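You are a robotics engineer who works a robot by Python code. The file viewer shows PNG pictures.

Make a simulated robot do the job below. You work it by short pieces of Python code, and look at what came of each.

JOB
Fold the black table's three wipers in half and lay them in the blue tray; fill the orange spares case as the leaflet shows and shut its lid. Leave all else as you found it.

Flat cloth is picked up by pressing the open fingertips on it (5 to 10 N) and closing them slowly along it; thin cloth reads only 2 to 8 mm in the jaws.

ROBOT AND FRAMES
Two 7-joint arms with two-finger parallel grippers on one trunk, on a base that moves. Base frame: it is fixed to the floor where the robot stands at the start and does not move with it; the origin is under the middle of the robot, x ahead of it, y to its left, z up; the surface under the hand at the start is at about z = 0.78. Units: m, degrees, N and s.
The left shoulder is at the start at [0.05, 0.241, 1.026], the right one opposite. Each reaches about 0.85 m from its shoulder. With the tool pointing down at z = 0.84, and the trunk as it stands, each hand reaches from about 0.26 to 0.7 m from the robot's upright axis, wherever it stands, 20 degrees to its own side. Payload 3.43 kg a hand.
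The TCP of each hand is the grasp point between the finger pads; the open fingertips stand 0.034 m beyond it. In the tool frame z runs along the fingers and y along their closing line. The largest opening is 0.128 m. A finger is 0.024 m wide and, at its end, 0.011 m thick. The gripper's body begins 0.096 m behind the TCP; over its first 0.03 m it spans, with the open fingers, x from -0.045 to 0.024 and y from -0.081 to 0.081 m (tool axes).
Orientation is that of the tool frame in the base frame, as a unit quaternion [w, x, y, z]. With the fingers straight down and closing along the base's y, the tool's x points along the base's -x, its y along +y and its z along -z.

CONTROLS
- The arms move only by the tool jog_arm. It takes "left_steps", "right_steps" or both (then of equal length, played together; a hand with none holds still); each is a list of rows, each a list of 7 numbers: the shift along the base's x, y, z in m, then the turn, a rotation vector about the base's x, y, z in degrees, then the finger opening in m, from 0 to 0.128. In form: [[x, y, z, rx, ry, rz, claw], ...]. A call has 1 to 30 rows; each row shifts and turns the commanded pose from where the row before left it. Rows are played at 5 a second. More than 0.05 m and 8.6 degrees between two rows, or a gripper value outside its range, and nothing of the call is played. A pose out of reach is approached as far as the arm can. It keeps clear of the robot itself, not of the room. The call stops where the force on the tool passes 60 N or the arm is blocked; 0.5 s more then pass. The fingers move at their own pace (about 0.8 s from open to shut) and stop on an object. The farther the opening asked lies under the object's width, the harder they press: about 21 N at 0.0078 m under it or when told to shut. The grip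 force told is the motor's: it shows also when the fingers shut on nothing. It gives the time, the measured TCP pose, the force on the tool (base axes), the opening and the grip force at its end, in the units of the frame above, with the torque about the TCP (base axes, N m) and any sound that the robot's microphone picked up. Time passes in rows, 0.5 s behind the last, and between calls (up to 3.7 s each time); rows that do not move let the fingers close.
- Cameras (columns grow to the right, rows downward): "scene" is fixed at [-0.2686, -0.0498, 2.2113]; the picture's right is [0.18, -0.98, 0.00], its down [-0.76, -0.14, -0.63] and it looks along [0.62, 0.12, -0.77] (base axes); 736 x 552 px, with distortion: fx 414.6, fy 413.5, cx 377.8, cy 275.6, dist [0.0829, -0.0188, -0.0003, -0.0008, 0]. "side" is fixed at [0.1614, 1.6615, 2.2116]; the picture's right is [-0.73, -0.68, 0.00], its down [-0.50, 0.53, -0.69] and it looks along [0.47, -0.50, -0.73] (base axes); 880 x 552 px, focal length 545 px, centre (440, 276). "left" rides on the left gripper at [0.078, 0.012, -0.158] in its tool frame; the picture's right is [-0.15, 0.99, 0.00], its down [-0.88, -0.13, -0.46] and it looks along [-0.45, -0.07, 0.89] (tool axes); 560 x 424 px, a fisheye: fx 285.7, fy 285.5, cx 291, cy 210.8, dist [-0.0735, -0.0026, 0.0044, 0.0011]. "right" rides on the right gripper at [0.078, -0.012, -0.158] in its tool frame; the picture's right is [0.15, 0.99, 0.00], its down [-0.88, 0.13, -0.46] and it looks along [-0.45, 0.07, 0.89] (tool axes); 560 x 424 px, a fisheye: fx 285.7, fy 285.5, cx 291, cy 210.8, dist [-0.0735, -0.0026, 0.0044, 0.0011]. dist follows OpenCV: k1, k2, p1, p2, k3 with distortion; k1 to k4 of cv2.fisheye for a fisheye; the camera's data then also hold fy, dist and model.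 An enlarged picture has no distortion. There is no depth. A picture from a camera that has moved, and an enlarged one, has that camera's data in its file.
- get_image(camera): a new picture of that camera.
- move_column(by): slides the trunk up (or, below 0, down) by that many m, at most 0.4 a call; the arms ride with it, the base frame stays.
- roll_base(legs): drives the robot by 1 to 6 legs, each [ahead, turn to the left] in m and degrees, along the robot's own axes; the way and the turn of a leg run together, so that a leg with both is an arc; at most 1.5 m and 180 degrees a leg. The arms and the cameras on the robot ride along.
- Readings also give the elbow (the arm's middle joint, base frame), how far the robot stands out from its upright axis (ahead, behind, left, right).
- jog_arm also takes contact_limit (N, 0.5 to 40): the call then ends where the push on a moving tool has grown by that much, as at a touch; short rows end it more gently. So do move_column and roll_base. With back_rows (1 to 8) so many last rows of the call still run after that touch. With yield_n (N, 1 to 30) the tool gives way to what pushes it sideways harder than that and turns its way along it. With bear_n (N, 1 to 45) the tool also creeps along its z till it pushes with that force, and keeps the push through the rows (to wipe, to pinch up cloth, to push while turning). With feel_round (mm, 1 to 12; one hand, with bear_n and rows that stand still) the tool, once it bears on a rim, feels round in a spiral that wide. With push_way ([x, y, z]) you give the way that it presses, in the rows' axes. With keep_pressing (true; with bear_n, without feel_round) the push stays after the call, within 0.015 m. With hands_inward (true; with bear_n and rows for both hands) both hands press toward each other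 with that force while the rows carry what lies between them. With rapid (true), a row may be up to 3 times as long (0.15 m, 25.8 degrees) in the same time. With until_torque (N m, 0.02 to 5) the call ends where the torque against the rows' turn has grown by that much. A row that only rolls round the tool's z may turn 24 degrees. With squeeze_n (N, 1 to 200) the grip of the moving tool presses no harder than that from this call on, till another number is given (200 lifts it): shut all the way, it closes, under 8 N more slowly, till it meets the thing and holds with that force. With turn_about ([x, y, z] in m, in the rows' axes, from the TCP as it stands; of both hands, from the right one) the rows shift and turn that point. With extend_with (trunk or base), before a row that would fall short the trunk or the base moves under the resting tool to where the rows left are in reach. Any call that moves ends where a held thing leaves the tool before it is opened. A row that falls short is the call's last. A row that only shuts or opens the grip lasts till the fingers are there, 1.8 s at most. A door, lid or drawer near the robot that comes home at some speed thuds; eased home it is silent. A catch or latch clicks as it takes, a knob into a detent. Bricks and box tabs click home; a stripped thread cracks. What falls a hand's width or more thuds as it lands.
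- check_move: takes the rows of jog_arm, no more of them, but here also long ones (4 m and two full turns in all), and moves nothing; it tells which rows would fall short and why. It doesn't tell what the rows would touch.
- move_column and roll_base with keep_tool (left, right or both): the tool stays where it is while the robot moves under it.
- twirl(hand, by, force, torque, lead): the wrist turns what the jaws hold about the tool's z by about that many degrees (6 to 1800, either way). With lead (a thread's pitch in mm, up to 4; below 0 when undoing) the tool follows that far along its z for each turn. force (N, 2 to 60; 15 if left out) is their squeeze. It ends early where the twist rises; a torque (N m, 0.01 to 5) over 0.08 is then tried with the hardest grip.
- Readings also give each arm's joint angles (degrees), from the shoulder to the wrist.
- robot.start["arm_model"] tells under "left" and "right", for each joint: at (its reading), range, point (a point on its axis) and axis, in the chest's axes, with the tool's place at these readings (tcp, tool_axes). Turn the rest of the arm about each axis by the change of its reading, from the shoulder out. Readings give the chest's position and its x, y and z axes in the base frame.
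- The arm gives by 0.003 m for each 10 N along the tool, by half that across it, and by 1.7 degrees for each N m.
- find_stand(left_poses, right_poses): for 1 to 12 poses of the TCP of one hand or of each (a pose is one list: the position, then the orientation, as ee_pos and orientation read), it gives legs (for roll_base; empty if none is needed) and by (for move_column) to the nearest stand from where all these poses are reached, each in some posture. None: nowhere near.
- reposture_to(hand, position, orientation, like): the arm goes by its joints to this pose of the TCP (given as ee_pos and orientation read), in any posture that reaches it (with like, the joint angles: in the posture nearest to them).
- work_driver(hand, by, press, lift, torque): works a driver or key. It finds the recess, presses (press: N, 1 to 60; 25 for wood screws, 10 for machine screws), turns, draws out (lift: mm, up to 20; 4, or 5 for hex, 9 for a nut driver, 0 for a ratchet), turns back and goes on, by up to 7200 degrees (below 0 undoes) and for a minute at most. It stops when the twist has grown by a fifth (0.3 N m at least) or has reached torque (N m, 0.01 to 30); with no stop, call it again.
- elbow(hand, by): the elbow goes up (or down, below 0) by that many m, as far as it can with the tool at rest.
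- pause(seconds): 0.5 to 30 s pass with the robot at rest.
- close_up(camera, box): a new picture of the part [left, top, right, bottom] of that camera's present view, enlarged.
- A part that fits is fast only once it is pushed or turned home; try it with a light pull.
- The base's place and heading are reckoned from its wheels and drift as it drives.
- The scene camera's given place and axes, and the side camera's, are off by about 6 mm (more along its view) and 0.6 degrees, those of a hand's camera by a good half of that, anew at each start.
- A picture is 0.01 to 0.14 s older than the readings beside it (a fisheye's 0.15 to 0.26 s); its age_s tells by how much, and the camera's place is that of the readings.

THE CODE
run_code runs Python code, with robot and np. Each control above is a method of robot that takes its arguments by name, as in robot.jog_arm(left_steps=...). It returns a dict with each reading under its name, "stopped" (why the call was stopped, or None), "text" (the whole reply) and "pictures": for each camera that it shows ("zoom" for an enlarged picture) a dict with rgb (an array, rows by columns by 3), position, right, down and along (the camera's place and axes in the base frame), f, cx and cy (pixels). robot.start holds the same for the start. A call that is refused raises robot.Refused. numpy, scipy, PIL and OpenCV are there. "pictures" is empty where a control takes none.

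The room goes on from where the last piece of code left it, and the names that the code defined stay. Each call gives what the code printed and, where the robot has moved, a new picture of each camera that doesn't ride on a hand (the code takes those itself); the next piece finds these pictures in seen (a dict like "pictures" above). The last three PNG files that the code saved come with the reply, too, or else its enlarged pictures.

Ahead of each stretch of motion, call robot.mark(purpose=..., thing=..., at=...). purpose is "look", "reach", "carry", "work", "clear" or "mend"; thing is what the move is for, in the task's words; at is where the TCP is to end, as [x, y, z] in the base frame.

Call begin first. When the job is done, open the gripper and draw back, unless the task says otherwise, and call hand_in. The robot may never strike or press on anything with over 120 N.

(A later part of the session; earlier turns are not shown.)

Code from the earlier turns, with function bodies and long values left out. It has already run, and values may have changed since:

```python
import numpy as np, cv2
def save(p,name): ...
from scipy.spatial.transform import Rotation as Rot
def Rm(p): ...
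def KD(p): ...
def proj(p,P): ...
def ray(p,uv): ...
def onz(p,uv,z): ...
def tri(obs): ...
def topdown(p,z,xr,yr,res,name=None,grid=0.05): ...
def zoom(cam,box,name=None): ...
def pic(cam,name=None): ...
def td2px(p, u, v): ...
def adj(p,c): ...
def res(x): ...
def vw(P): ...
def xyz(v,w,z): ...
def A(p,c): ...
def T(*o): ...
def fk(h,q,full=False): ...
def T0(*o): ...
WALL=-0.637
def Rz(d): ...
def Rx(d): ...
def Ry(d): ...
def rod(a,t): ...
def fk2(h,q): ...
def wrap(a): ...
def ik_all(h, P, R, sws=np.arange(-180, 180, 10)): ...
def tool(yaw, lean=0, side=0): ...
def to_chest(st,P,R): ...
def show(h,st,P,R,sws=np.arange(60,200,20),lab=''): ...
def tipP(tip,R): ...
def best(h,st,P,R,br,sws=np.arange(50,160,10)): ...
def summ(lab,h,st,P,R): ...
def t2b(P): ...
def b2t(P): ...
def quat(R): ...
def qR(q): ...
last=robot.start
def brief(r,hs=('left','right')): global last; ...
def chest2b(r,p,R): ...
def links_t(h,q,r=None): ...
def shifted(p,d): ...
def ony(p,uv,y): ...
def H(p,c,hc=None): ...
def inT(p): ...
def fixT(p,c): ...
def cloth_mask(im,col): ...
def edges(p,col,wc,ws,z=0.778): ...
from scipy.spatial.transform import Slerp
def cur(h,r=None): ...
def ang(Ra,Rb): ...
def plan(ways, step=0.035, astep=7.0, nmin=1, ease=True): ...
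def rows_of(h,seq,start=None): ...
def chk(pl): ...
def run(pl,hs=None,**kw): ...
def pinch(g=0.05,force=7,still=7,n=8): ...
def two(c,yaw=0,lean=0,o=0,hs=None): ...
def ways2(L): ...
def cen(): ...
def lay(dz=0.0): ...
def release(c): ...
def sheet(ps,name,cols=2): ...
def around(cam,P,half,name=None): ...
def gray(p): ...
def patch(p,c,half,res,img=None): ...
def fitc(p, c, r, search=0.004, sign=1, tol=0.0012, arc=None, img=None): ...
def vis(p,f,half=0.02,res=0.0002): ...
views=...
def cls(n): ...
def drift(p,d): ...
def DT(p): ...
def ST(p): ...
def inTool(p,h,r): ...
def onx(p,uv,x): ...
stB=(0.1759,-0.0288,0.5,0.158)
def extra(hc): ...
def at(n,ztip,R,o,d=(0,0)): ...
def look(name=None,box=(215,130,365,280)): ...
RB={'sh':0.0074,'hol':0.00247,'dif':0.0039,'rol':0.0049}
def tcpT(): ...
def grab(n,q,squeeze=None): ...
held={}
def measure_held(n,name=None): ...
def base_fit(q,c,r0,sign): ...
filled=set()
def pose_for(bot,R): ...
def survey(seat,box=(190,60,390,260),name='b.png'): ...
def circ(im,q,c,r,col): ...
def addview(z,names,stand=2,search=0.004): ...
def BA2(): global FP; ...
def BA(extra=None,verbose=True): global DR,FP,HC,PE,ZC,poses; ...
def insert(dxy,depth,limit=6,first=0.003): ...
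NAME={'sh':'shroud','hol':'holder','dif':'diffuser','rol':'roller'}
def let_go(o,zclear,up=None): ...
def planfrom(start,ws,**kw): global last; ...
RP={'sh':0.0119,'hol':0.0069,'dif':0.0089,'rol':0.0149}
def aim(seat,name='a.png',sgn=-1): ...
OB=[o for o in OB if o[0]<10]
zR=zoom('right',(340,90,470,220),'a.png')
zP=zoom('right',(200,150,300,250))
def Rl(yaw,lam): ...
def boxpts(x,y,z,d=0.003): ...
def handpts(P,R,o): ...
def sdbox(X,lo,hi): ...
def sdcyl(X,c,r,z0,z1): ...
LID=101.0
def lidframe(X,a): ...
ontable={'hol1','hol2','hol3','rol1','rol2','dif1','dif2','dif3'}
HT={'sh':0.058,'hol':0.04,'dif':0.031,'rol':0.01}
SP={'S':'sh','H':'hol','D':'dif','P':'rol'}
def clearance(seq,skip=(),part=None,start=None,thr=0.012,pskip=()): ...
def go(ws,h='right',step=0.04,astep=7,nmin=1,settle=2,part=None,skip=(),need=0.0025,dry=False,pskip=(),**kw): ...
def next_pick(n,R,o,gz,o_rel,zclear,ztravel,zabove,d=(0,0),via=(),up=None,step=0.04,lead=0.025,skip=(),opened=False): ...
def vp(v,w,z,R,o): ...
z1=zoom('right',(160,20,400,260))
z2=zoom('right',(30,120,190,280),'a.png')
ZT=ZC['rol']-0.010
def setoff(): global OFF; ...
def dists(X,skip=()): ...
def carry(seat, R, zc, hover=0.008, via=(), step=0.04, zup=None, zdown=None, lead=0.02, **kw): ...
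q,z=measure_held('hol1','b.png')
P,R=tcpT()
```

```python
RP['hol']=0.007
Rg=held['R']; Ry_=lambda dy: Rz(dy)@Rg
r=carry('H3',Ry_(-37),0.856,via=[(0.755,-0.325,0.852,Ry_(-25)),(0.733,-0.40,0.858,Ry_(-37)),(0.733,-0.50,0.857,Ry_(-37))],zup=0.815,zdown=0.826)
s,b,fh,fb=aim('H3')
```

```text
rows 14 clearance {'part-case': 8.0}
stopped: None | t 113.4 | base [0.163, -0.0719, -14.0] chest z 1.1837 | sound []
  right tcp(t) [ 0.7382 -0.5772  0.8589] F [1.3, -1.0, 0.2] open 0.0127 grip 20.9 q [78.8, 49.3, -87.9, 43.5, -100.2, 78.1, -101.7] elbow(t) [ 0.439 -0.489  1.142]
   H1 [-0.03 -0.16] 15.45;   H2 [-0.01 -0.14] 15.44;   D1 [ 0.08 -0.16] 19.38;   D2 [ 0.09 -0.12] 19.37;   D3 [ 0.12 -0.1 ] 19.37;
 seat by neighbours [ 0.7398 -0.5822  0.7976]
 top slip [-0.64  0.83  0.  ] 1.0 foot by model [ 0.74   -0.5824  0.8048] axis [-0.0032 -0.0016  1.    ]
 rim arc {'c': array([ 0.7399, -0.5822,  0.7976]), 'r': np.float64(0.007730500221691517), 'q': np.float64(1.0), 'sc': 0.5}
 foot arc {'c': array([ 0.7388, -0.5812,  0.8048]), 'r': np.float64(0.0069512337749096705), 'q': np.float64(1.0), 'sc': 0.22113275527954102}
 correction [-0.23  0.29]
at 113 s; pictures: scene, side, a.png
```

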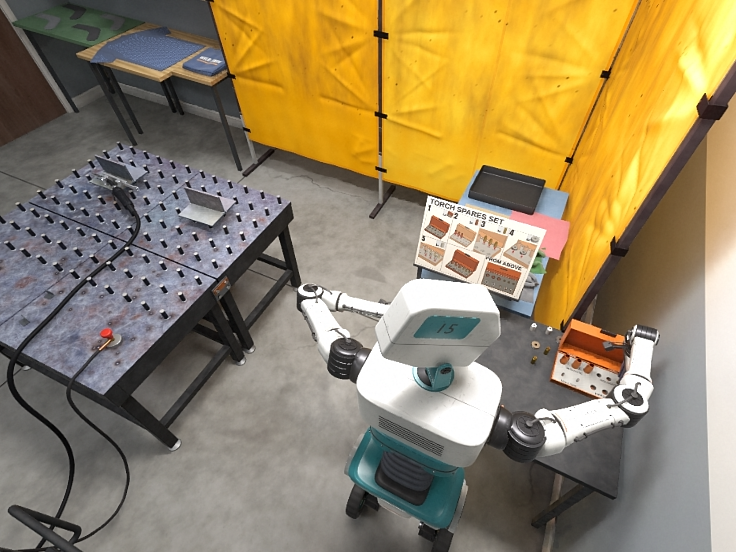

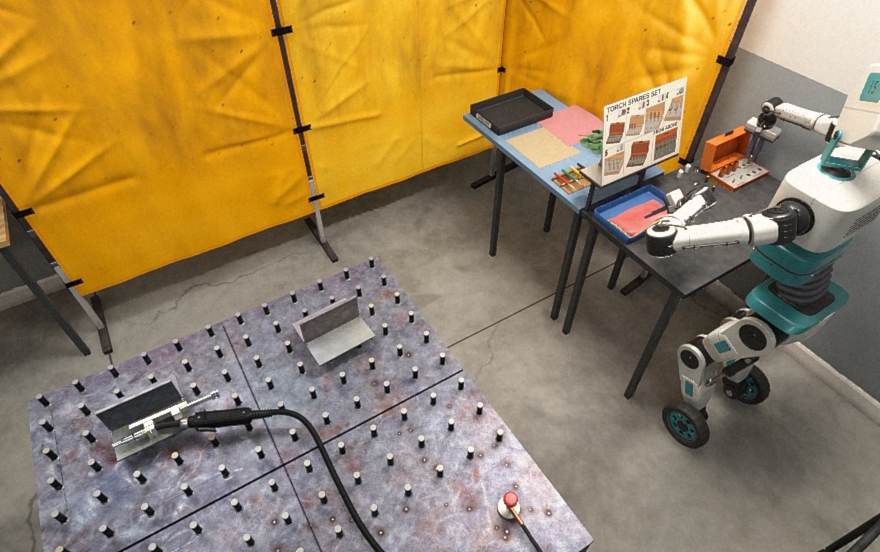

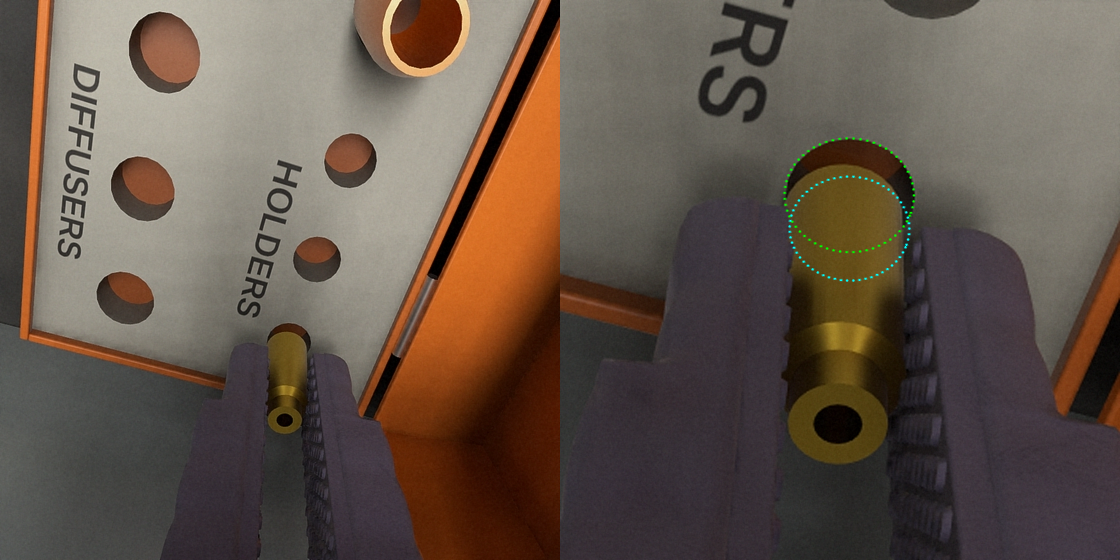

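```python
def grab(n,q,squeeze=None,xc=False):
    f=fitc(q,FP[n],RB[cls(n)]); P,R,o=cur('right'); yax=R[:,1]; ey=(f['c']-P)@yax-0.0004
    d=yax*ey; d[2]=0
    print('off (tool y) mm',round(1000*ey,2),'part - map',((f['c']-FP[n])*1000).round(2),'q',f['q']); assert f['q']>0.6 and abs(ey)<0.005
    seq=([(P+d,R,o)] if np.linalg.norm(d)>0.0007 else []); P2=seq[0][0] if seq else P
    seq+=[(P2,R,0.0)]*3
    return run({'right':seq},**({'squeeze_n':squeeze} if squeeze else {}))
r=insert((0.0009,-0.0007),0.023)
q,z=look('a.png',(235,125,345,235)); zoom('side',[715,95,805,190],'b.png')
```

```text
stopped: None | t 115.4 | base [0.163, -0.0719, -14.0] chest z 1.1838 | sound []
  right tcp(t) [ 0.7395 -0.5773  0.8376] F [1.8, 0.0, 3.0] open 0.0127 grip 20.6 q [76.5, 47.7, -87.8, 40.7, -99.8, 75.4, -102.6] elbow(t) [ 0.444 -0.482  1.132]
went down 21.3 of 23.0 lateral [ 1.26 -0.09]
at 115 s; pictures: scene, side, a.png, b.png
```

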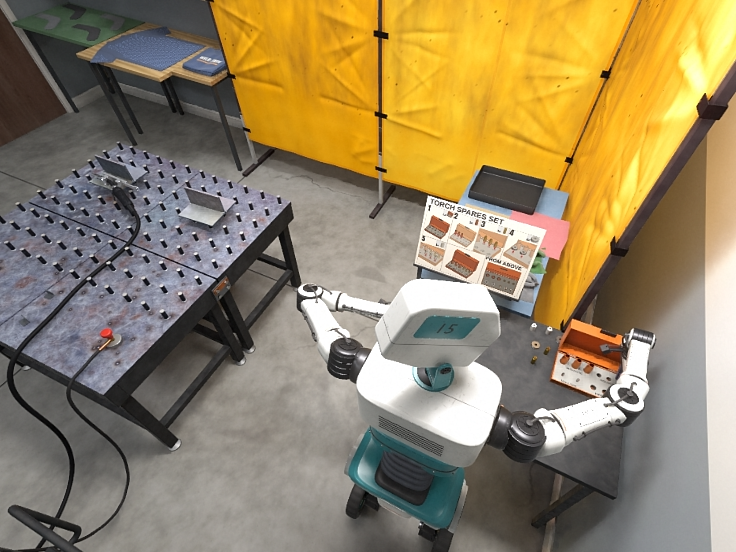

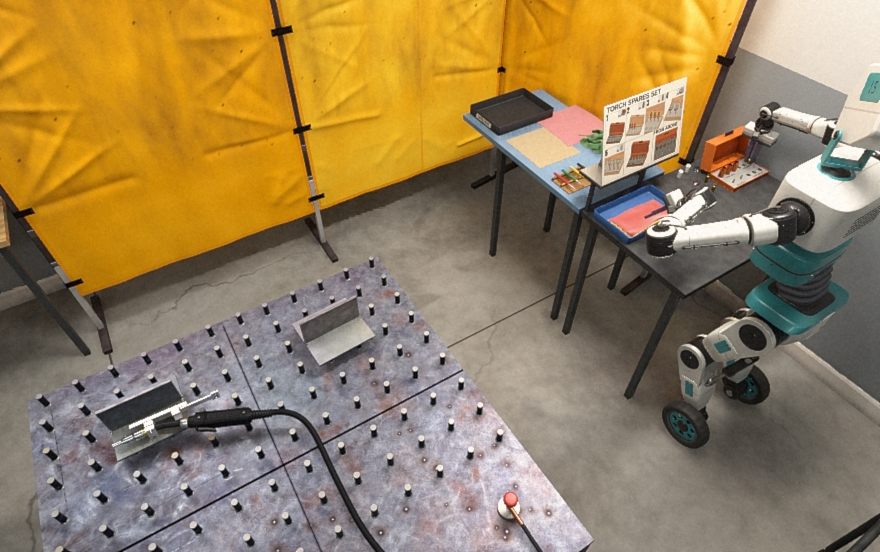

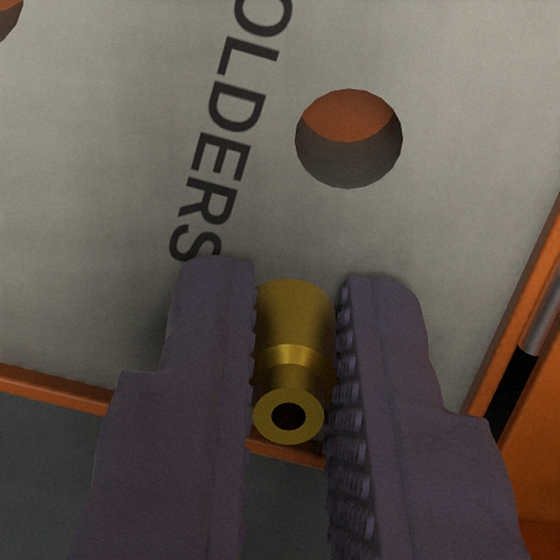

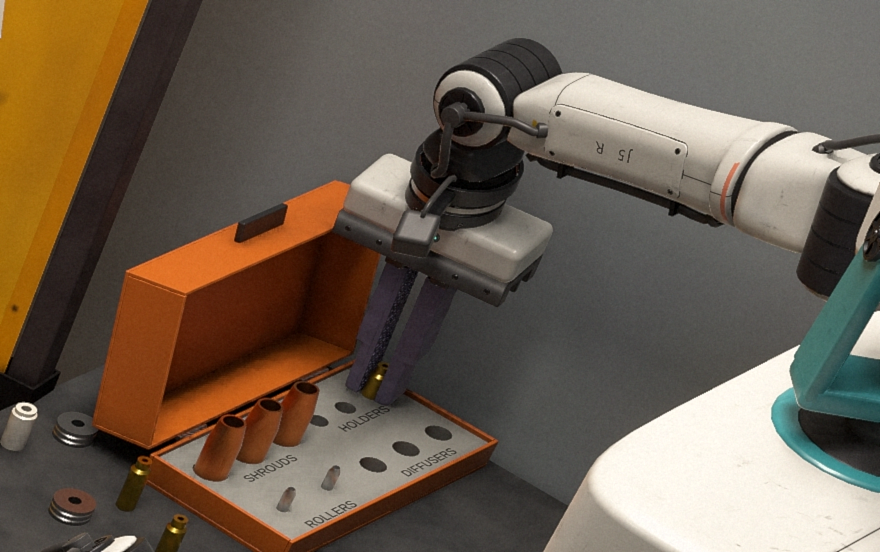

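```python
filled.add('H3')
Rh=Rl(-85,5)
r=next_pick('hol2',Rh,0.026,ZT+0.021,0.024,0.833,0.856,0.832,via=[vp(0.737,-0.50,0.86,Rh,0.026),vp(0.737,-0.40,0.858,Rh,0.026)])
q,z=look('b.png')
r=grab('hol2',q); q,z=measure_held('hol2')
Rg=held['R']
r=carry('H2',Rg,0.856,via=[(0.737,-0.39,0.857,Rg),(0.735,-0.49,0.857,Rg)],zup=0.828,zdown=0.83)
s,b,fh,fb=aim('H2')
```

```text
stopped: None | t 115.9 | base [0.163, -0.0719, -14.0] chest z 1.1837 | sound []
  right tcp(t) [ 0.7387 -0.5778  0.8378] F [1.4, 0.5, 1.6] open 0.0238 grip 0.0 q [76.6, 47.5, -87.9, 40.4, -99.9, 75.7, -102.7] elbow(t) [ 0.445 -0.482  1.132]
rows 11 clearance {'body-lid': 2.7, 'finger-H3': 4.3, 'finger-case': 4.9, 'finger-hol2': 6.0, 'finger-S1': 10.0, 'finger-lid': 11.0}
stopped: None | t 118.6 | base [0.163, -0.0719, -14.0] chest z 1.1821 | sound []
  right tcp(t) [ 0.758  -0.3318  0.8342] F [1.4, 0.8, 2.4] open 0.0267 grip 0.1 q [78.1, 35.3, -90.2, 61.9, -99.9, 80.8, -66.8] elbow(t) [ 0.485 -0.429  1.128]
off (tool y) mm -1.05 part - map [-0.4   0.12  0.  ] q 1.0
stopped: None | t 119.9 | base [0.163, -0.0719, -14.0] chest z 1.1821 | sound []
  right tcp(t) [ 0.757  -0.3323  0.8344] F [0.9, 0.9, 3.1] open 0.0125 grip 21.2 q [78.1, 35.6, -90.2, 62.3, -99.9, 80.9, -66.7] elbow(t) [ 0.484 -0.43   1.128]
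held top [ 0.7576 -0.3345  0.8196] q 1.0 in tool [-0.9596  0.3581 14.9559] [ 2.3736  0.2512 54.7931]
rows 10 clearance {'part-case': 8.0}
stopped: None | t 122.4 | base [0.163, -0.0719, -14.0] chest z 1.1821 | sound []
  right tcp(t) [ 0.7395 -0.5476  0.8598] F [2.2, -1.3, 0.8] open 0.0125 grip 19.9 q [78.9, 48.7, -86.7, 44.5, -96.4, 80.2, -98.3] elbow(t) [ 0.442 -0.487  1.141]
   H1 [-0.07 -0.15] 15.44;   D1 [ 0.08 -0.13] 19.36;   D2 [ 0.08 -0.08] 19.37;   D3 [ 0.08 -0.07] 19.37;
 seat by neighbours [ 0.7398 -0.5502  0.7976]
 top slip [-0.07 -0.26  0.  ] 1.0 foot by model [ 0.7402 -0.55    0.805 ] axis [-0.0021  0.004   1.    ]
 rim arc {'c': array([ 0.7398, -0.5502,  0.7976]), 'r': np.float64(0.00771761022308295), 'q': np.float64(1.0), 'sc': 0.5}
 foot arc {'c': array([ 0.7402, -0.5497,  0.805 ]), 'r': np.float64(0.006897202566868254), 'q': np.float64(1.0), 'sc': 0.5}
 correction [-0.38 -0.25]
at 122 s; pictures: scene, side, b.png, a.png
```

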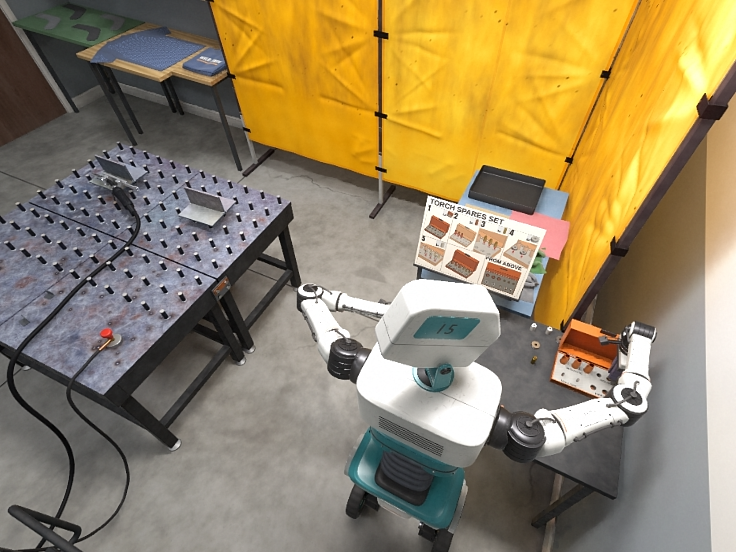

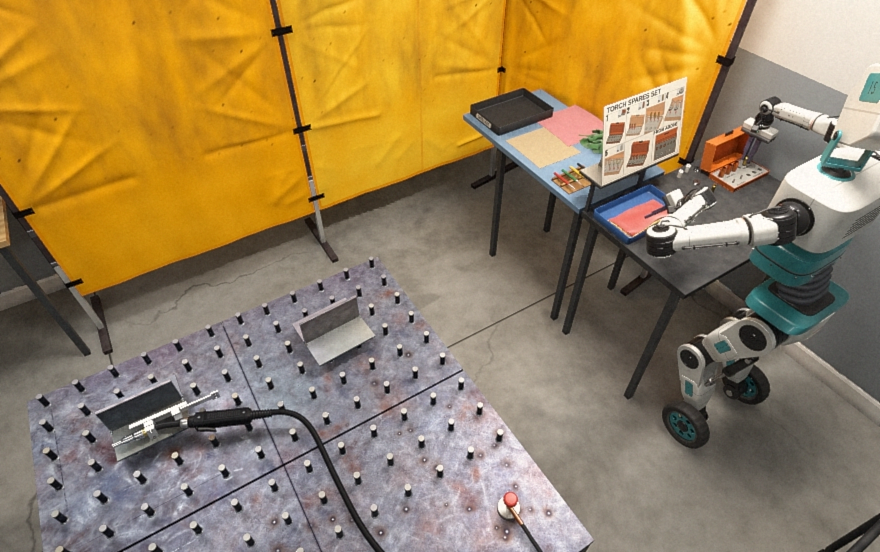

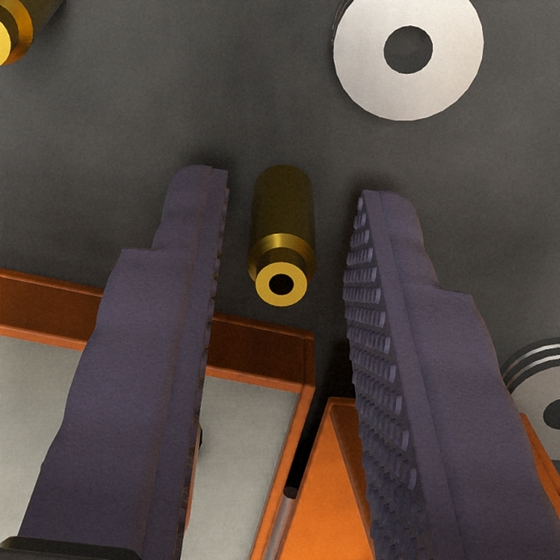

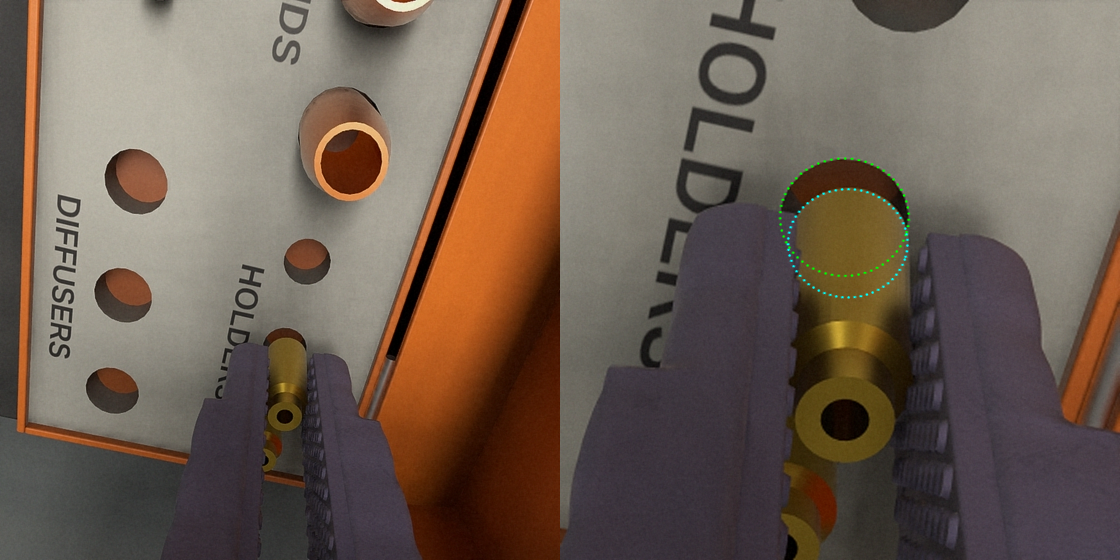

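```python
def seated(r,zg):
    dz=(r['right_ee_pos'][2]-zg)*1000; print('TCP above its grasp height, mm',round(dz,1)); return dz
zg=0.8344
r=insert((-0.0004,-0.0004),0.023); assert seated(r,zg)<5.2
look('c.png',(235,125,345,235))
filled.add('H2')
Rh=Rl(-87,0)
r=next_pick('hol3',Rh,0.026,ZT+0.021,0.024,0.835,0.856,0.832,via=[vp(0.728,-0.47,0.859,Rh,0.026),vp(0.713,-0.39,0.856,Rh,0.026)])
q,z=look('b.png')
r=grab('hol3',q); q,z=measure_held('hol3'); zg=r['right_ee_pos'][2]
Rg=held['R']
r=carry('H1',Rg,0.856,via=[(0.715,-0.385,0.856,Rg),(0.73,-0.465,0.857,Rg)],zup=0.826,zdown=0.838,lead=0.016)
s,b,fh,fb=aim('H1')
```

```text
stopped: None | t 124.3 | base [0.163, -0.0719, -14.0] chest z 1.1821 | sound []
  right tcp(t) [ 0.7386 -0.5479  0.8384] F [0.5, -1.5, 3.1] open 0.0125 grip 19.5 q [76.6, 47.7, -86.7, 42.6, -96.2, 77.7, -99.0] elbow(t) [ 0.444 -0.482  1.132]
went down 21.4 of 23.0 lateral [-0.85 -0.32]
TCP above its grasp height, mm 4.0
stopped: None | t 125.0 | base [0.163, -0.0719, -14.0] chest z 1.182 | sound []
  right tcp(t) [ 0.7387 -0.5478  0.8383] F [0.7, -1.6, 1.0] open 0.0235 grip 0.1 q [76.6, 47.7, -86.7, 42.8, -96.2, 77.7, -98.9] elbow(t) [ 0.444 -0.483  1.132]
rows 11 clearance {'finger-H2': 4.0, 'finger-case': 5.8, 'finger-hol3': 6.0, 'body-lid': 6.0}
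stopped: None | t 127.7 | base [0.163, -0.0719, -14.0] chest z 1.1837 | sound []
  right tcp(t) [ 0.6974 -0.3004  0.8343] F [0.3, -0.2, 1.5] open 0.0265 grip 0.1 q [76.0, 44.1, -89.1, 81.5, -98.4, 80.0, -54.5] elbow(t) [ 0.456 -0.468  1.127]
off (tool y) mm -0.63 part - map [-0.51  0.36  0.  ] q 1.0
stopped: None | t 128.9 | base [0.163, -0.0719, -14.0] chest z 1.1836 | sound []
  right tcp(t) [ 0.6976 -0.3005  0.8344] F [0.6, -0.3, 1.6] open 0.0125 grip 21.5 q [76.0, 44.1, -89.1, 81.5, -98.4, 80.0, -54.4] elbow(t) [ 0.456 -0.469  1.127]
held top [ 0.6978 -0.2996  0.8196] q 1.0 in tool [ 0.9294  0.4161 14.8208] [ 0.9019  0.7033 54.7963]
rows 11 clearance {'part-case': 8.0, 'part-S3': 10.1}
stopped: None | t 131.6 | base [0.163, -0.0719, -14.0] chest z 1.1836 | sound []
  right tcp(t) [ 0.7399 -0.519   0.8606] F [0.9, -2.4, 0.7] open 0.0127 grip 20.2 q [78.0, 47.6, -84.1, 44.1, -93.4, 82.4, -96.2] elbow(t) [ 0.446 -0.482  1.139]
   D1 [-0.2   0.44] 19.39;   D2 [-0.18  0.44] 19.39;   D3 [-0.15  0.4 ] 19.39;
 seat by neighbours [ 0.7396 -0.5178  0.7976]
 top slip [0.08 0.04 0.  ] 1.0 foot by model [ 0.7402 -0.5179  0.8058] axis [-0.0012 -0.0016  1.    ]
 rim arc {'c': array([ 0.7396, -0.5179,  0.7976]), 'r': np.float64(0.00776873779996905), 'q': np.float64(1.0), 'sc': 0.5}
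 foot arc {'c': array([ 0.7397, -0.5175,  0.8058]), 'r': np.float64(0.006854146689647599), 'q': np.float64(1.0), 'sc': 0.44641298055648804}
 correction [-0.63  0.16]
at 132 s; pictures: scene, side, c.png, b.png, a.png
```

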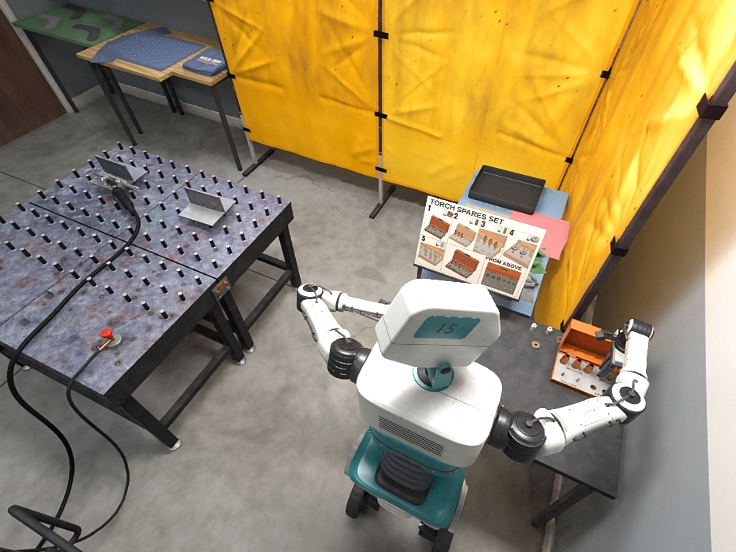

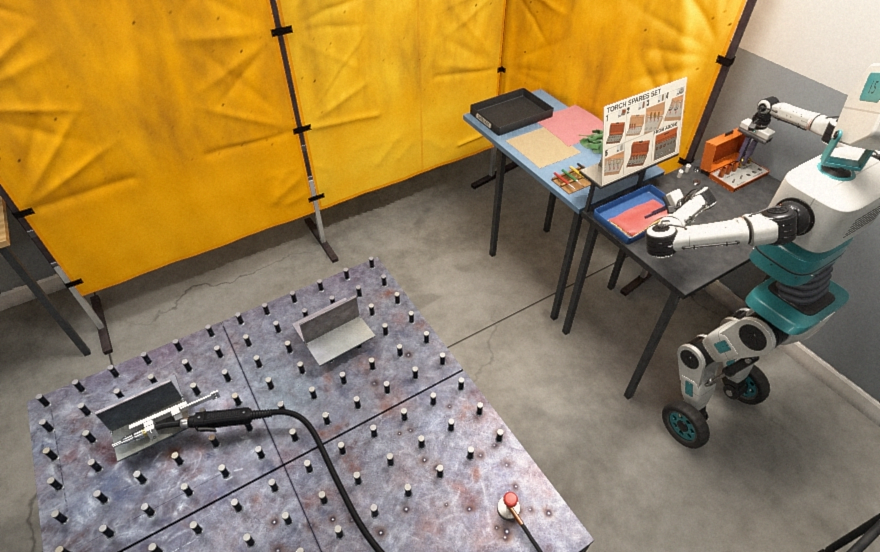

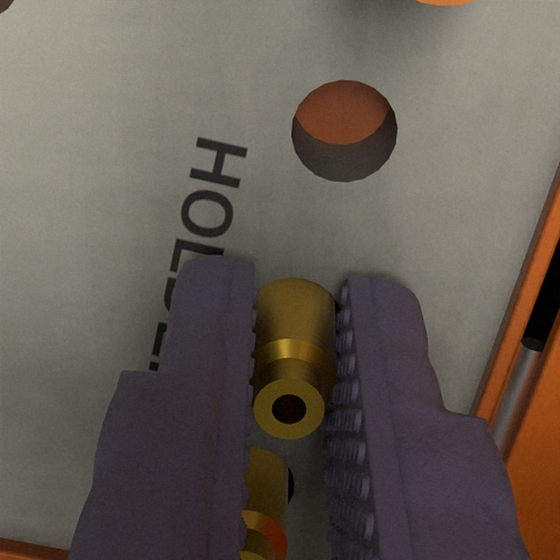

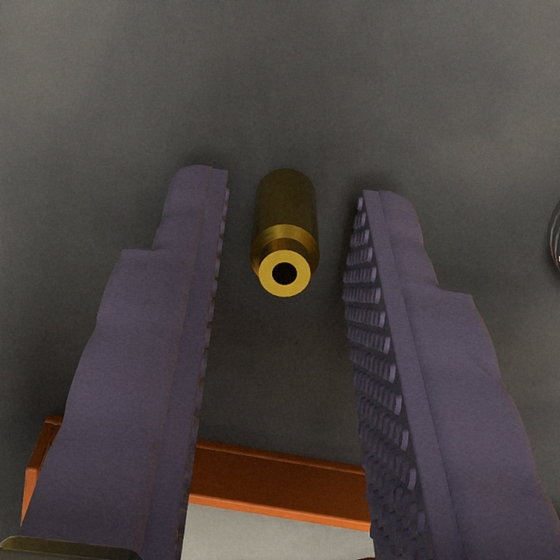

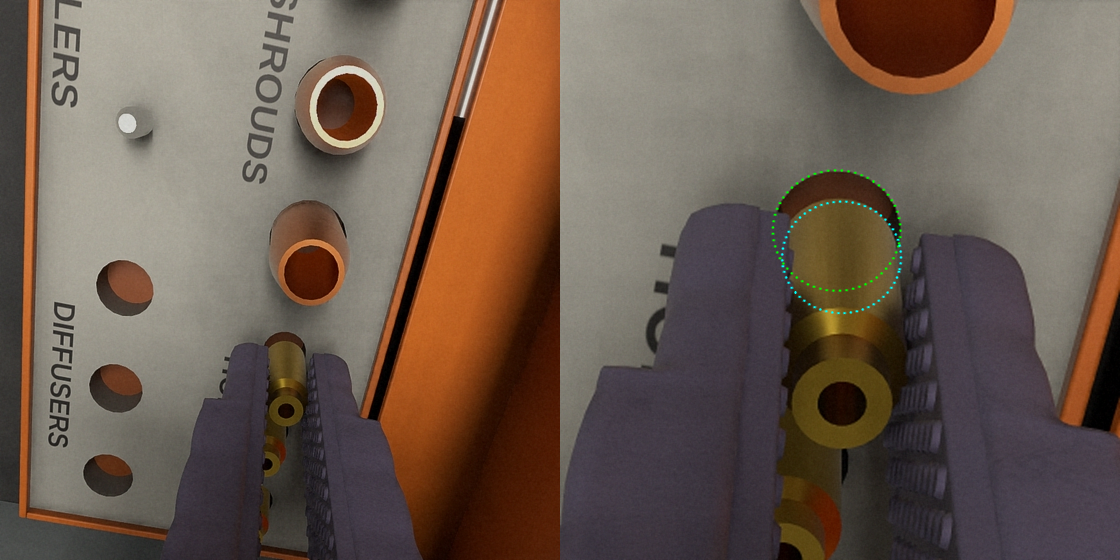

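```python
zP2=zoom('right',(205,0,305,130),'a.png'); qP2=inT(H(zP2,'R'))
tiles=[]; 
for n in ('P1','P2'):
    ob=[]
    for zz in (zP2,zP,views[-1][2],views[12][2],views[13][2]):
        qq=inT(H(zz,'R')); c=FP[n]+[0,0,0.0175]
        for sg in (-1,1):
            f=fitc(qq,c,0.0026,search=0.0015,sign=sg,tol=0.0006)
            if f and f['q']>0.7 and f['sc']>0.12 and abs(f['r']-0.0026)<0.0004: print(n,sg,f); ob.append((qq,proj(qq,f['c'])[0])); tiles.append(vis(qq,f,0.012,0.0001))
    if len(ob)>1: print(n,tri(ob),FP[n])
sheet(tiles,'b.png',4)
r=insert((-0.0002,-0.0002),0.024); assert seated(r,zg)<5.2
look('c.png',(235,125,345,235)); filled.add('H1')
```

```text
P1 -1 {'c': array([ 0.6814, -0.4031,  0.8151]), 'r': np.float64(0.0024970785633354198), 'q': np.float64(1.0), 'sc': 0.406820684671402}
P1 -1 {'c': array([ 0.6813, -0.4035,  0.8151]), 'r': np.float64(0.002442518930308965), 'q': np.float64(0.7111111111111111), 'sc': 0.19833427667617798}
P1 -1 {'c': array([ 0.6813, -0.4033,  0.8151]), 'r': np.float64(0.0024734795916310343), 'q': np.float64(1.0), 'sc': 0.3957623243331909}
P1 (array([ 0.6815, -0.4032,  0.8156]), [0.0001, 0.0001, 0.0]) [ 0.6824 -0.404   0.7976]
P2 -1 {'c': array([ 0.6815, -0.4531,  0.8151]), 'r': np.float64(0.002481132536318687), 'q': np.float64(1.0), 'sc': 0.4653364419937134}
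stopped: None | t 133.5 | base [0.163, -0.0719, -14.0] chest z 1.1837 | sound []
  right tcp(t) [ 0.74   -0.5194  0.8383] F [0.8, -3.3, 4.7] open 0.0127 grip 19.1 q [75.7, 46.1, -84.0, 41.5, -93.2, 79.9, -97.4] elbow(t) [ 0.449 -0.477  1.129]
went down 22.3 of 24.0 lateral [ 0.1  -0.39]
TCP above its grasp height, mm 3.9
at 134 s; pictures: scene, side, a.png, b.png, c.png
```

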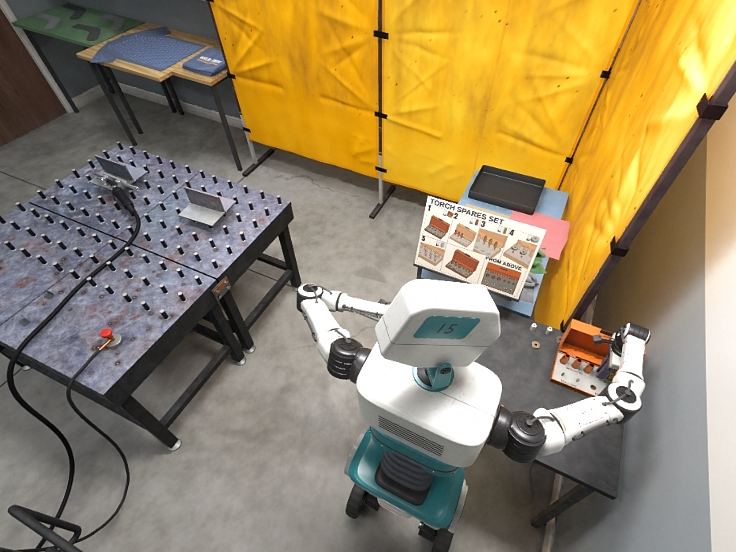

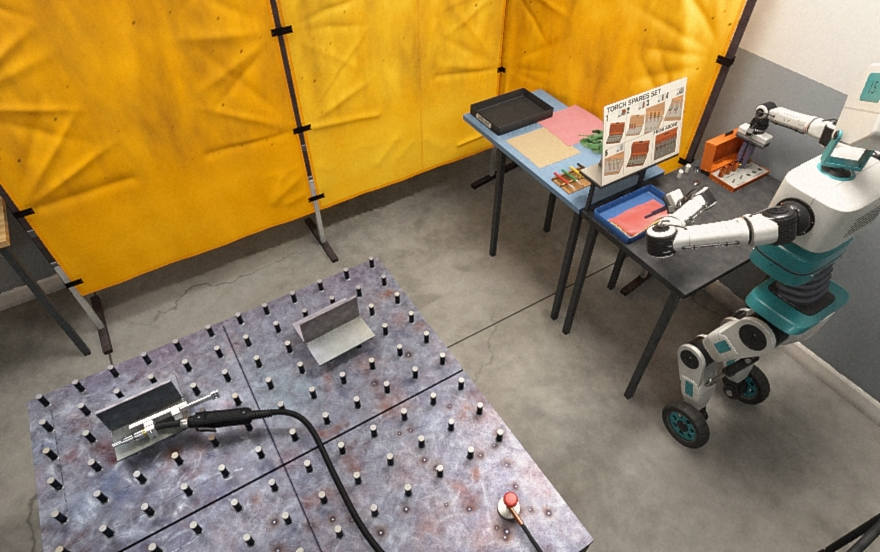

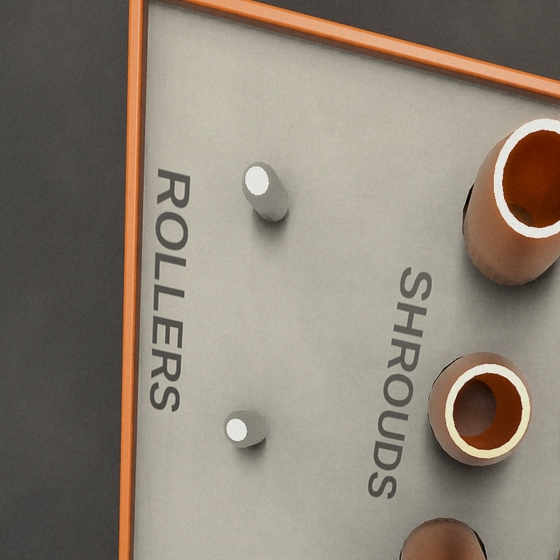

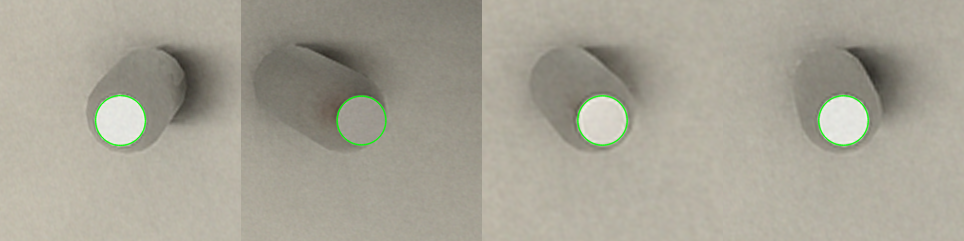

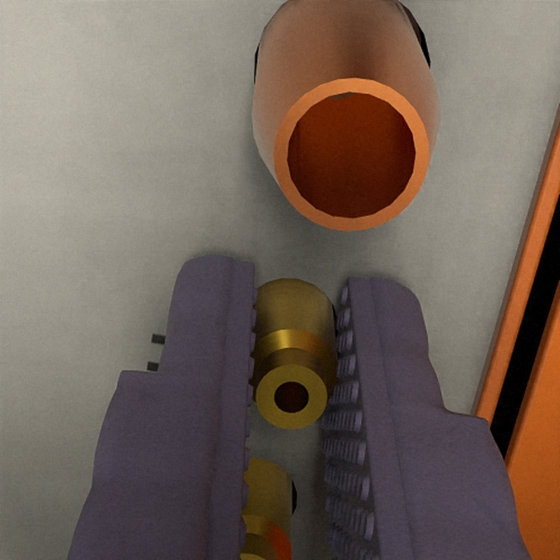

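```python
FP['P1']=np.array([0.6815,-0.4034,ZC['seat']]); FP['P2']=np.array([0.6816,-0.4534,ZC['seat']])
qR_=inT(H(zR,'R')); f=fitc(qR_,FP['rol2'],0.0049); print('rol2',f,FP['rol2']); FP['rol2']=f['c']
print('front wall inner edge',onz(qP2,[(140,180),(133,420)],0.8025),'lid corner',onz(qR_,[(180,346)],0.7948))
def static(P,R,o,skip):
    f,bd=handpts(P,R,o); a=dists(f,skip); b=dists(bd,skip); c={**{'f-'+k:v for k,v in a.items()},**{'b-'+k:v for k,v in b.items()}}
    k=min(c,key=c.get); return c[k],k
c2=FP['rol2']; resG=[]
for yaw in (-105,-115,-125,-135):
    for lam in (12,16,20,24):
        for e in (-0.002,0.001,0.004):
            R=Rl(yaw,lam); xh=R[:,0].copy(); xh[2]=0; xh/=np.linalg.norm(xh)
            tip=np.r_[(c2+xh*e)[:2],ZT+0.001+0.01*np.sin(np.radians(lam))]
            m,k=static(tipP(tip,R),R,0.036,('rol2','rol1','table')); resG.append((round(m*1000,1),k,yaw,lam,e))
print(sorted(resG,reverse=True)[:8])
resD=[]
for yaw in (-45,-55,-65,-75):
    for lam in (30,38,46,54):
        for ex in (0.0,0.005,0.009):
            for ey in (0,0.004,0.008):
                R=Rl(yaw,lam); xh=R[:,0].copy(); xh[2]=0; xh/=np.linalg.norm(xh)
                C=c2+xh*ex+R[:,1]*ey; P=C-R@[0.01,0,0.034]
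                m,k=static(P,R,0.0,('rol2','rol1','table')); p_,r_=to_chest(stB,P,R); D=np.linalg.norm(p_-0.236*r_[:,2]-[0.05,-0.2412,0])
                resD.append((round(m*1000,1),k,yaw,lam,ex,ey,round(D,3)))
for x in sorted([x for x in resD if x[-1]<0.6],reverse=True)[:15]: print(x)
```

```text
rol2 {'c': array([ 0.8379, -0.3722,  0.7896]), 'r': np.float64(0.004906014110599253), 'q': np.float64(0.7222222222222222), 'sc': 0.42161932587623596} [ 0.8382 -0.3719  0.7896]
front wall inner edge [[ 0.6525 -0.4062  0.8025]
 [ 0.6523 -0.4571  0.8025]] lid corner [[ 0.8261 -0.3706  0.7948]]
[(np.float64(-1.3), 'f-lid', -105, 24, 0.001), (np.float64(-1.6), 'f-lid', -105, 24, -0.002), (np.float64(-1.6), 'b-ledge', -105, 24, 0.004), (np.float64(-6.0), 'b-post', -105, 20, 0.004), (np.float64(-6.9), 'b-post', -105, 20, 0.001), (np.float64(-7.0), 'b-post', -115, 24, 0.004), (np.float64(-8.8), 'b-post', -105, 20, -0.002), (np.float64(-9.8), 'b-post', -115, 24, 0.001)]
(np.float64(3.3), 'f-lid', -65, 54, 0.009, 0.008, np.float64(0.58))
(np.float64(2.6), 'f-lid', -65, 54, 0.005, 0.008, np.float64(0.581))
(np.float64(2.6), 'f-lid', -65, 46, 0.009, 0.008, np.float64(0.576))
(np.float64(2.3), 'f-lid', -55, 54, 0.009, 0.008, np.float64(0.546))
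(np.float64(2.1), 'f-lid', -65, 54, 0.0, 0.008, np.float64(0.582))
(np.float64(2.0), 'f-lid', -65, 38, 0.009, 0.008, np.float64(0.576))
(np.float64(1.9), 'f-lid', -65, 46, 0.005, 0.008, np.float64(0.577))
(np.float64(1.7), 'f-lid', -55, 46, 0.009, 0.008, np.float64(0.546))
(np.float64(1.6), 'f-lid', -55, 54, 0.005, 0.008, np.float64(0.548))
(np.float64(1.4), 'f-lid', -45, 54, 0.009, 0.008, np.float64(0.516))
(np.float64(1.4), 'f-lid', -55, 46, 0.005, 0.008, np.float64(0.547))
(np.float64(1.4), 'f-lid', -65, 46, 0.0, 0.008, np.float64(0.578))
(np.float64(1.3), 'f-lid', -55, 38, 0.009, 0.008, np.float64(0.551))
(np.float64(1.3), 'f-lid', -65, 38, 0.005, 0.008, np.float64(0.578))
(np.float64(1.1), 'f-lid', -55, 54, 0.0, 0.008, np.float64(0.55))
at 134 s; pictures: none, as the robot has not moved
```

```python
c2=FP['rol2']
def dragpose(yaw,lam,roll,ex,ey):
    R=Rl(yaw,lam)@Rx(roll); xh=Rz(yaw)@[-1,0,0]; yh=Rz(yaw)@[0,1,0]
    C=c2+xh*ex+yh*ey; P=C-R@[0.01,0,0.034]
    f,_=handpts(P,R,0.0); on=np.hypot(*(f[:,:2]-c2[:2]).T)<0.0145
    if not on.any(): return None
    dz=c2[2]-f[on,2].min(); P=P+[0,0,dz]; f=f+[0,0,dz]
    con=f[on&(f[:,2]<c2[2]+0.0003)]
    return P,R,con.mean(0)-c2
resD=[]
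for yaw in (-40,-50,-60,-68):
    for lam in (28,36,44,52):
        for roll in (-8,0,8):
            for ex in (0.002,0.006,0.010):
                for ey in (0.008,0.012,0.016):
                    d=dragpose(yaw,lam,roll,ex,ey)
                    if d is None: continue
                    P,R,con=d
                    if np.hypot(*con[:2])>0.0105: continue
                    p_,r_=to_chest(stB,P,R); D=np.linalg.norm(p_-0.236*r_[:,2]-[0.05,-0.2412,0])
                    if D>0.598: continue
                    m,k=static(P,R,0.0,('rol2','rol1'))
                    resD.append((round(float(m)*1000,1),k,yaw,lam,roll,ex,ey,round(float(D),3),(con[:2]*1000).round(1).tolist()))
for x in sorted(resD,reverse=True)[:25]: print(x)
```

```text
(7.9, 'f-lid', -50, 44, 0, 0.002, 0.016, 0.543, [6.1, 7.7])
(7.6, 'f-lid', -40, 52, 0, 0.002, 0.016, 0.512, [4.6, 8.6])
(7.5, 'f-dif3', -50, 52, 0, 0.002, 0.016, 0.54, [6.1, 7.7])
(7.0, 'f-lid', -40, 44, 0, 0.002, 0.016, 0.519, [4.6, 8.6])
(7.0, 'f-dif3', -60, 52, -8, 0.006, 0.016, 0.538, [2.8, 7.2])
(6.2, 'f-lid', -50, 52, -8, 0.006, 0.016, 0.511, [1.5, 7.6])
(6.2, 'f-lid', -60, 52, -8, 0.002, 0.016, 0.54, [4.8, 3.8])
(6.0, 'f-lid', -60, 44, -8, 0.006, 0.016, 0.537, [2.7, 7.4])
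(5.4, 'f-lid', -60, 44, 0, 0.006, 0.012, 0.565, [3.2, 8.8])
(5.3, 'f-lid', -50, 52, -8, 0.002, 0.016, 0.513, [4.0, 4.6])
(5.3, 'f-lid', -68, 52, -8, 0.01, 0.012, 0.559, [-1.5, 9.0])
(5.3, 'f-lid', -68, 44, -8, 0.002, 0.016, 0.56, [5.2, 3.2])
(5.2, 'f-lid', -40, 52, -8, 0.006, 0.016, 0.488, [0.1, 7.8])
(5.1, 'f-lid', -50, 44, -8, 0.006, 0.016, 0.514, [1.4, 7.7])
(5.1, 'f-dif3', -68, 44, -8, 0.006, 0.016, 0.559, [3.7, 6.9])
(5.0, 'f-lid', -50, 52, 0, 0.006, 0.012, 0.535, [1.6, 9.2])
(5.0, 'f-lid', -60, 36, 0, 0.002, 0.016, 0.575, [7.3, 6.5])
(4.9, 'f-lid', -68, 36, -8, 0.006, 0.016, 0.56, [3.6, 7.1])
(4.8, 'f-lid', -60, 44, 0, 0.002, 0.012, 0.567, [5.9, 5.7])
(4.8, 'f-lid', -60, 44, -8, 0.002, 0.016, 0.539, [4.7, 3.9])
(4.8, 'f-dif3', -60, 52, 0, 0.006, 0.012, 0.566, [3.2, 8.8])
(4.6, 'f-lid', -50, 52, 0, 0.002, 0.012, 0.537, [4.8, 6.6])
(4.6, 'f-lid', -60, 36, 0, 0.006, 0.012, 0.57, [3.2, 8.8])
(4.5, 'f-lid', -50, 44, 0, 0.006, 0.012, 0.538, [1.6, 9.2])
(4.5, 'f-lid', -60, 52, -8, 0.01, 0.012, 0.534, [-2.7, 8.7])
at 134 s; pictures: none, as the robot has not moved
```

```python
Rr=Rl(-85,0)
r=next_pick('rol1',Rr,0.042,ZT+0.0028,0.024,0.845,0.86,0.812,via=[vp(0.74,-0.40,0.86,Rr,0.034),vp(0.752,-0.355,0.852,Rr,0.04)],skip=('table',),lead=0.02)
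q,z=look('a.png'); print(fitc(q,FP['rol1'],RB['rol']),FP['rol1'])
zR2=zoom('right',(310,160,420,290),'b.png'); print(fitc(inT(H(zR2,'R')),FP['rol2'],RB['rol']),FP['rol2'])
```

```text
stopped: None | t 134.3 | base [0.163, -0.0719, -14.0] chest z 1.1836 | sound []
  right tcp(t) [ 0.7399 -0.5194  0.8371] F [1.2, -2.3, 0.7] open 0.0238 grip 0.1 q [75.6, 46.2, -84.1, 41.6, -93.2, 79.8, -97.3] elbow(t) [ 0.449 -0.477  1.129]
rows 11 clearance {'finger-H1': 4.9, 'finger-case': 5.4, 'finger-rol1': 6.1, 'body-lid': 6.7, 'finger-lid': 6.8}
stopped: None | t 137.0 | base [0.163, -0.0719, -14.0] chest z 1.1838 | sound []
  right tcp(t) [ 0.7733 -0.2934  0.8165] F [0.4, 0.2, 0.4] open 0.0405 grip 0.0 q [75.5, 28.7, -87.7, 52.7, -97.5, 78.7, -70.3] elbow(t) [ 0.498 -0.398  1.114]
{'c': array([ 0.7735, -0.2927,  0.7896]), 'r': np.float64(0.0049373141759933075), 'q': np.float64(1.0), 'sc': 0.5} [ 0.774  -0.2934  0.7896]
{'c': array([ 0.8353, -0.3715,  0.7896]), 'r': np.float64(0.005231173401799878), 'q': np.float64(0.4), 'sc': 0.03801730275154114} [ 0.8379 -0.3722  0.7896]
at 137 s; pictures: scene, side, a.png, b.png
```

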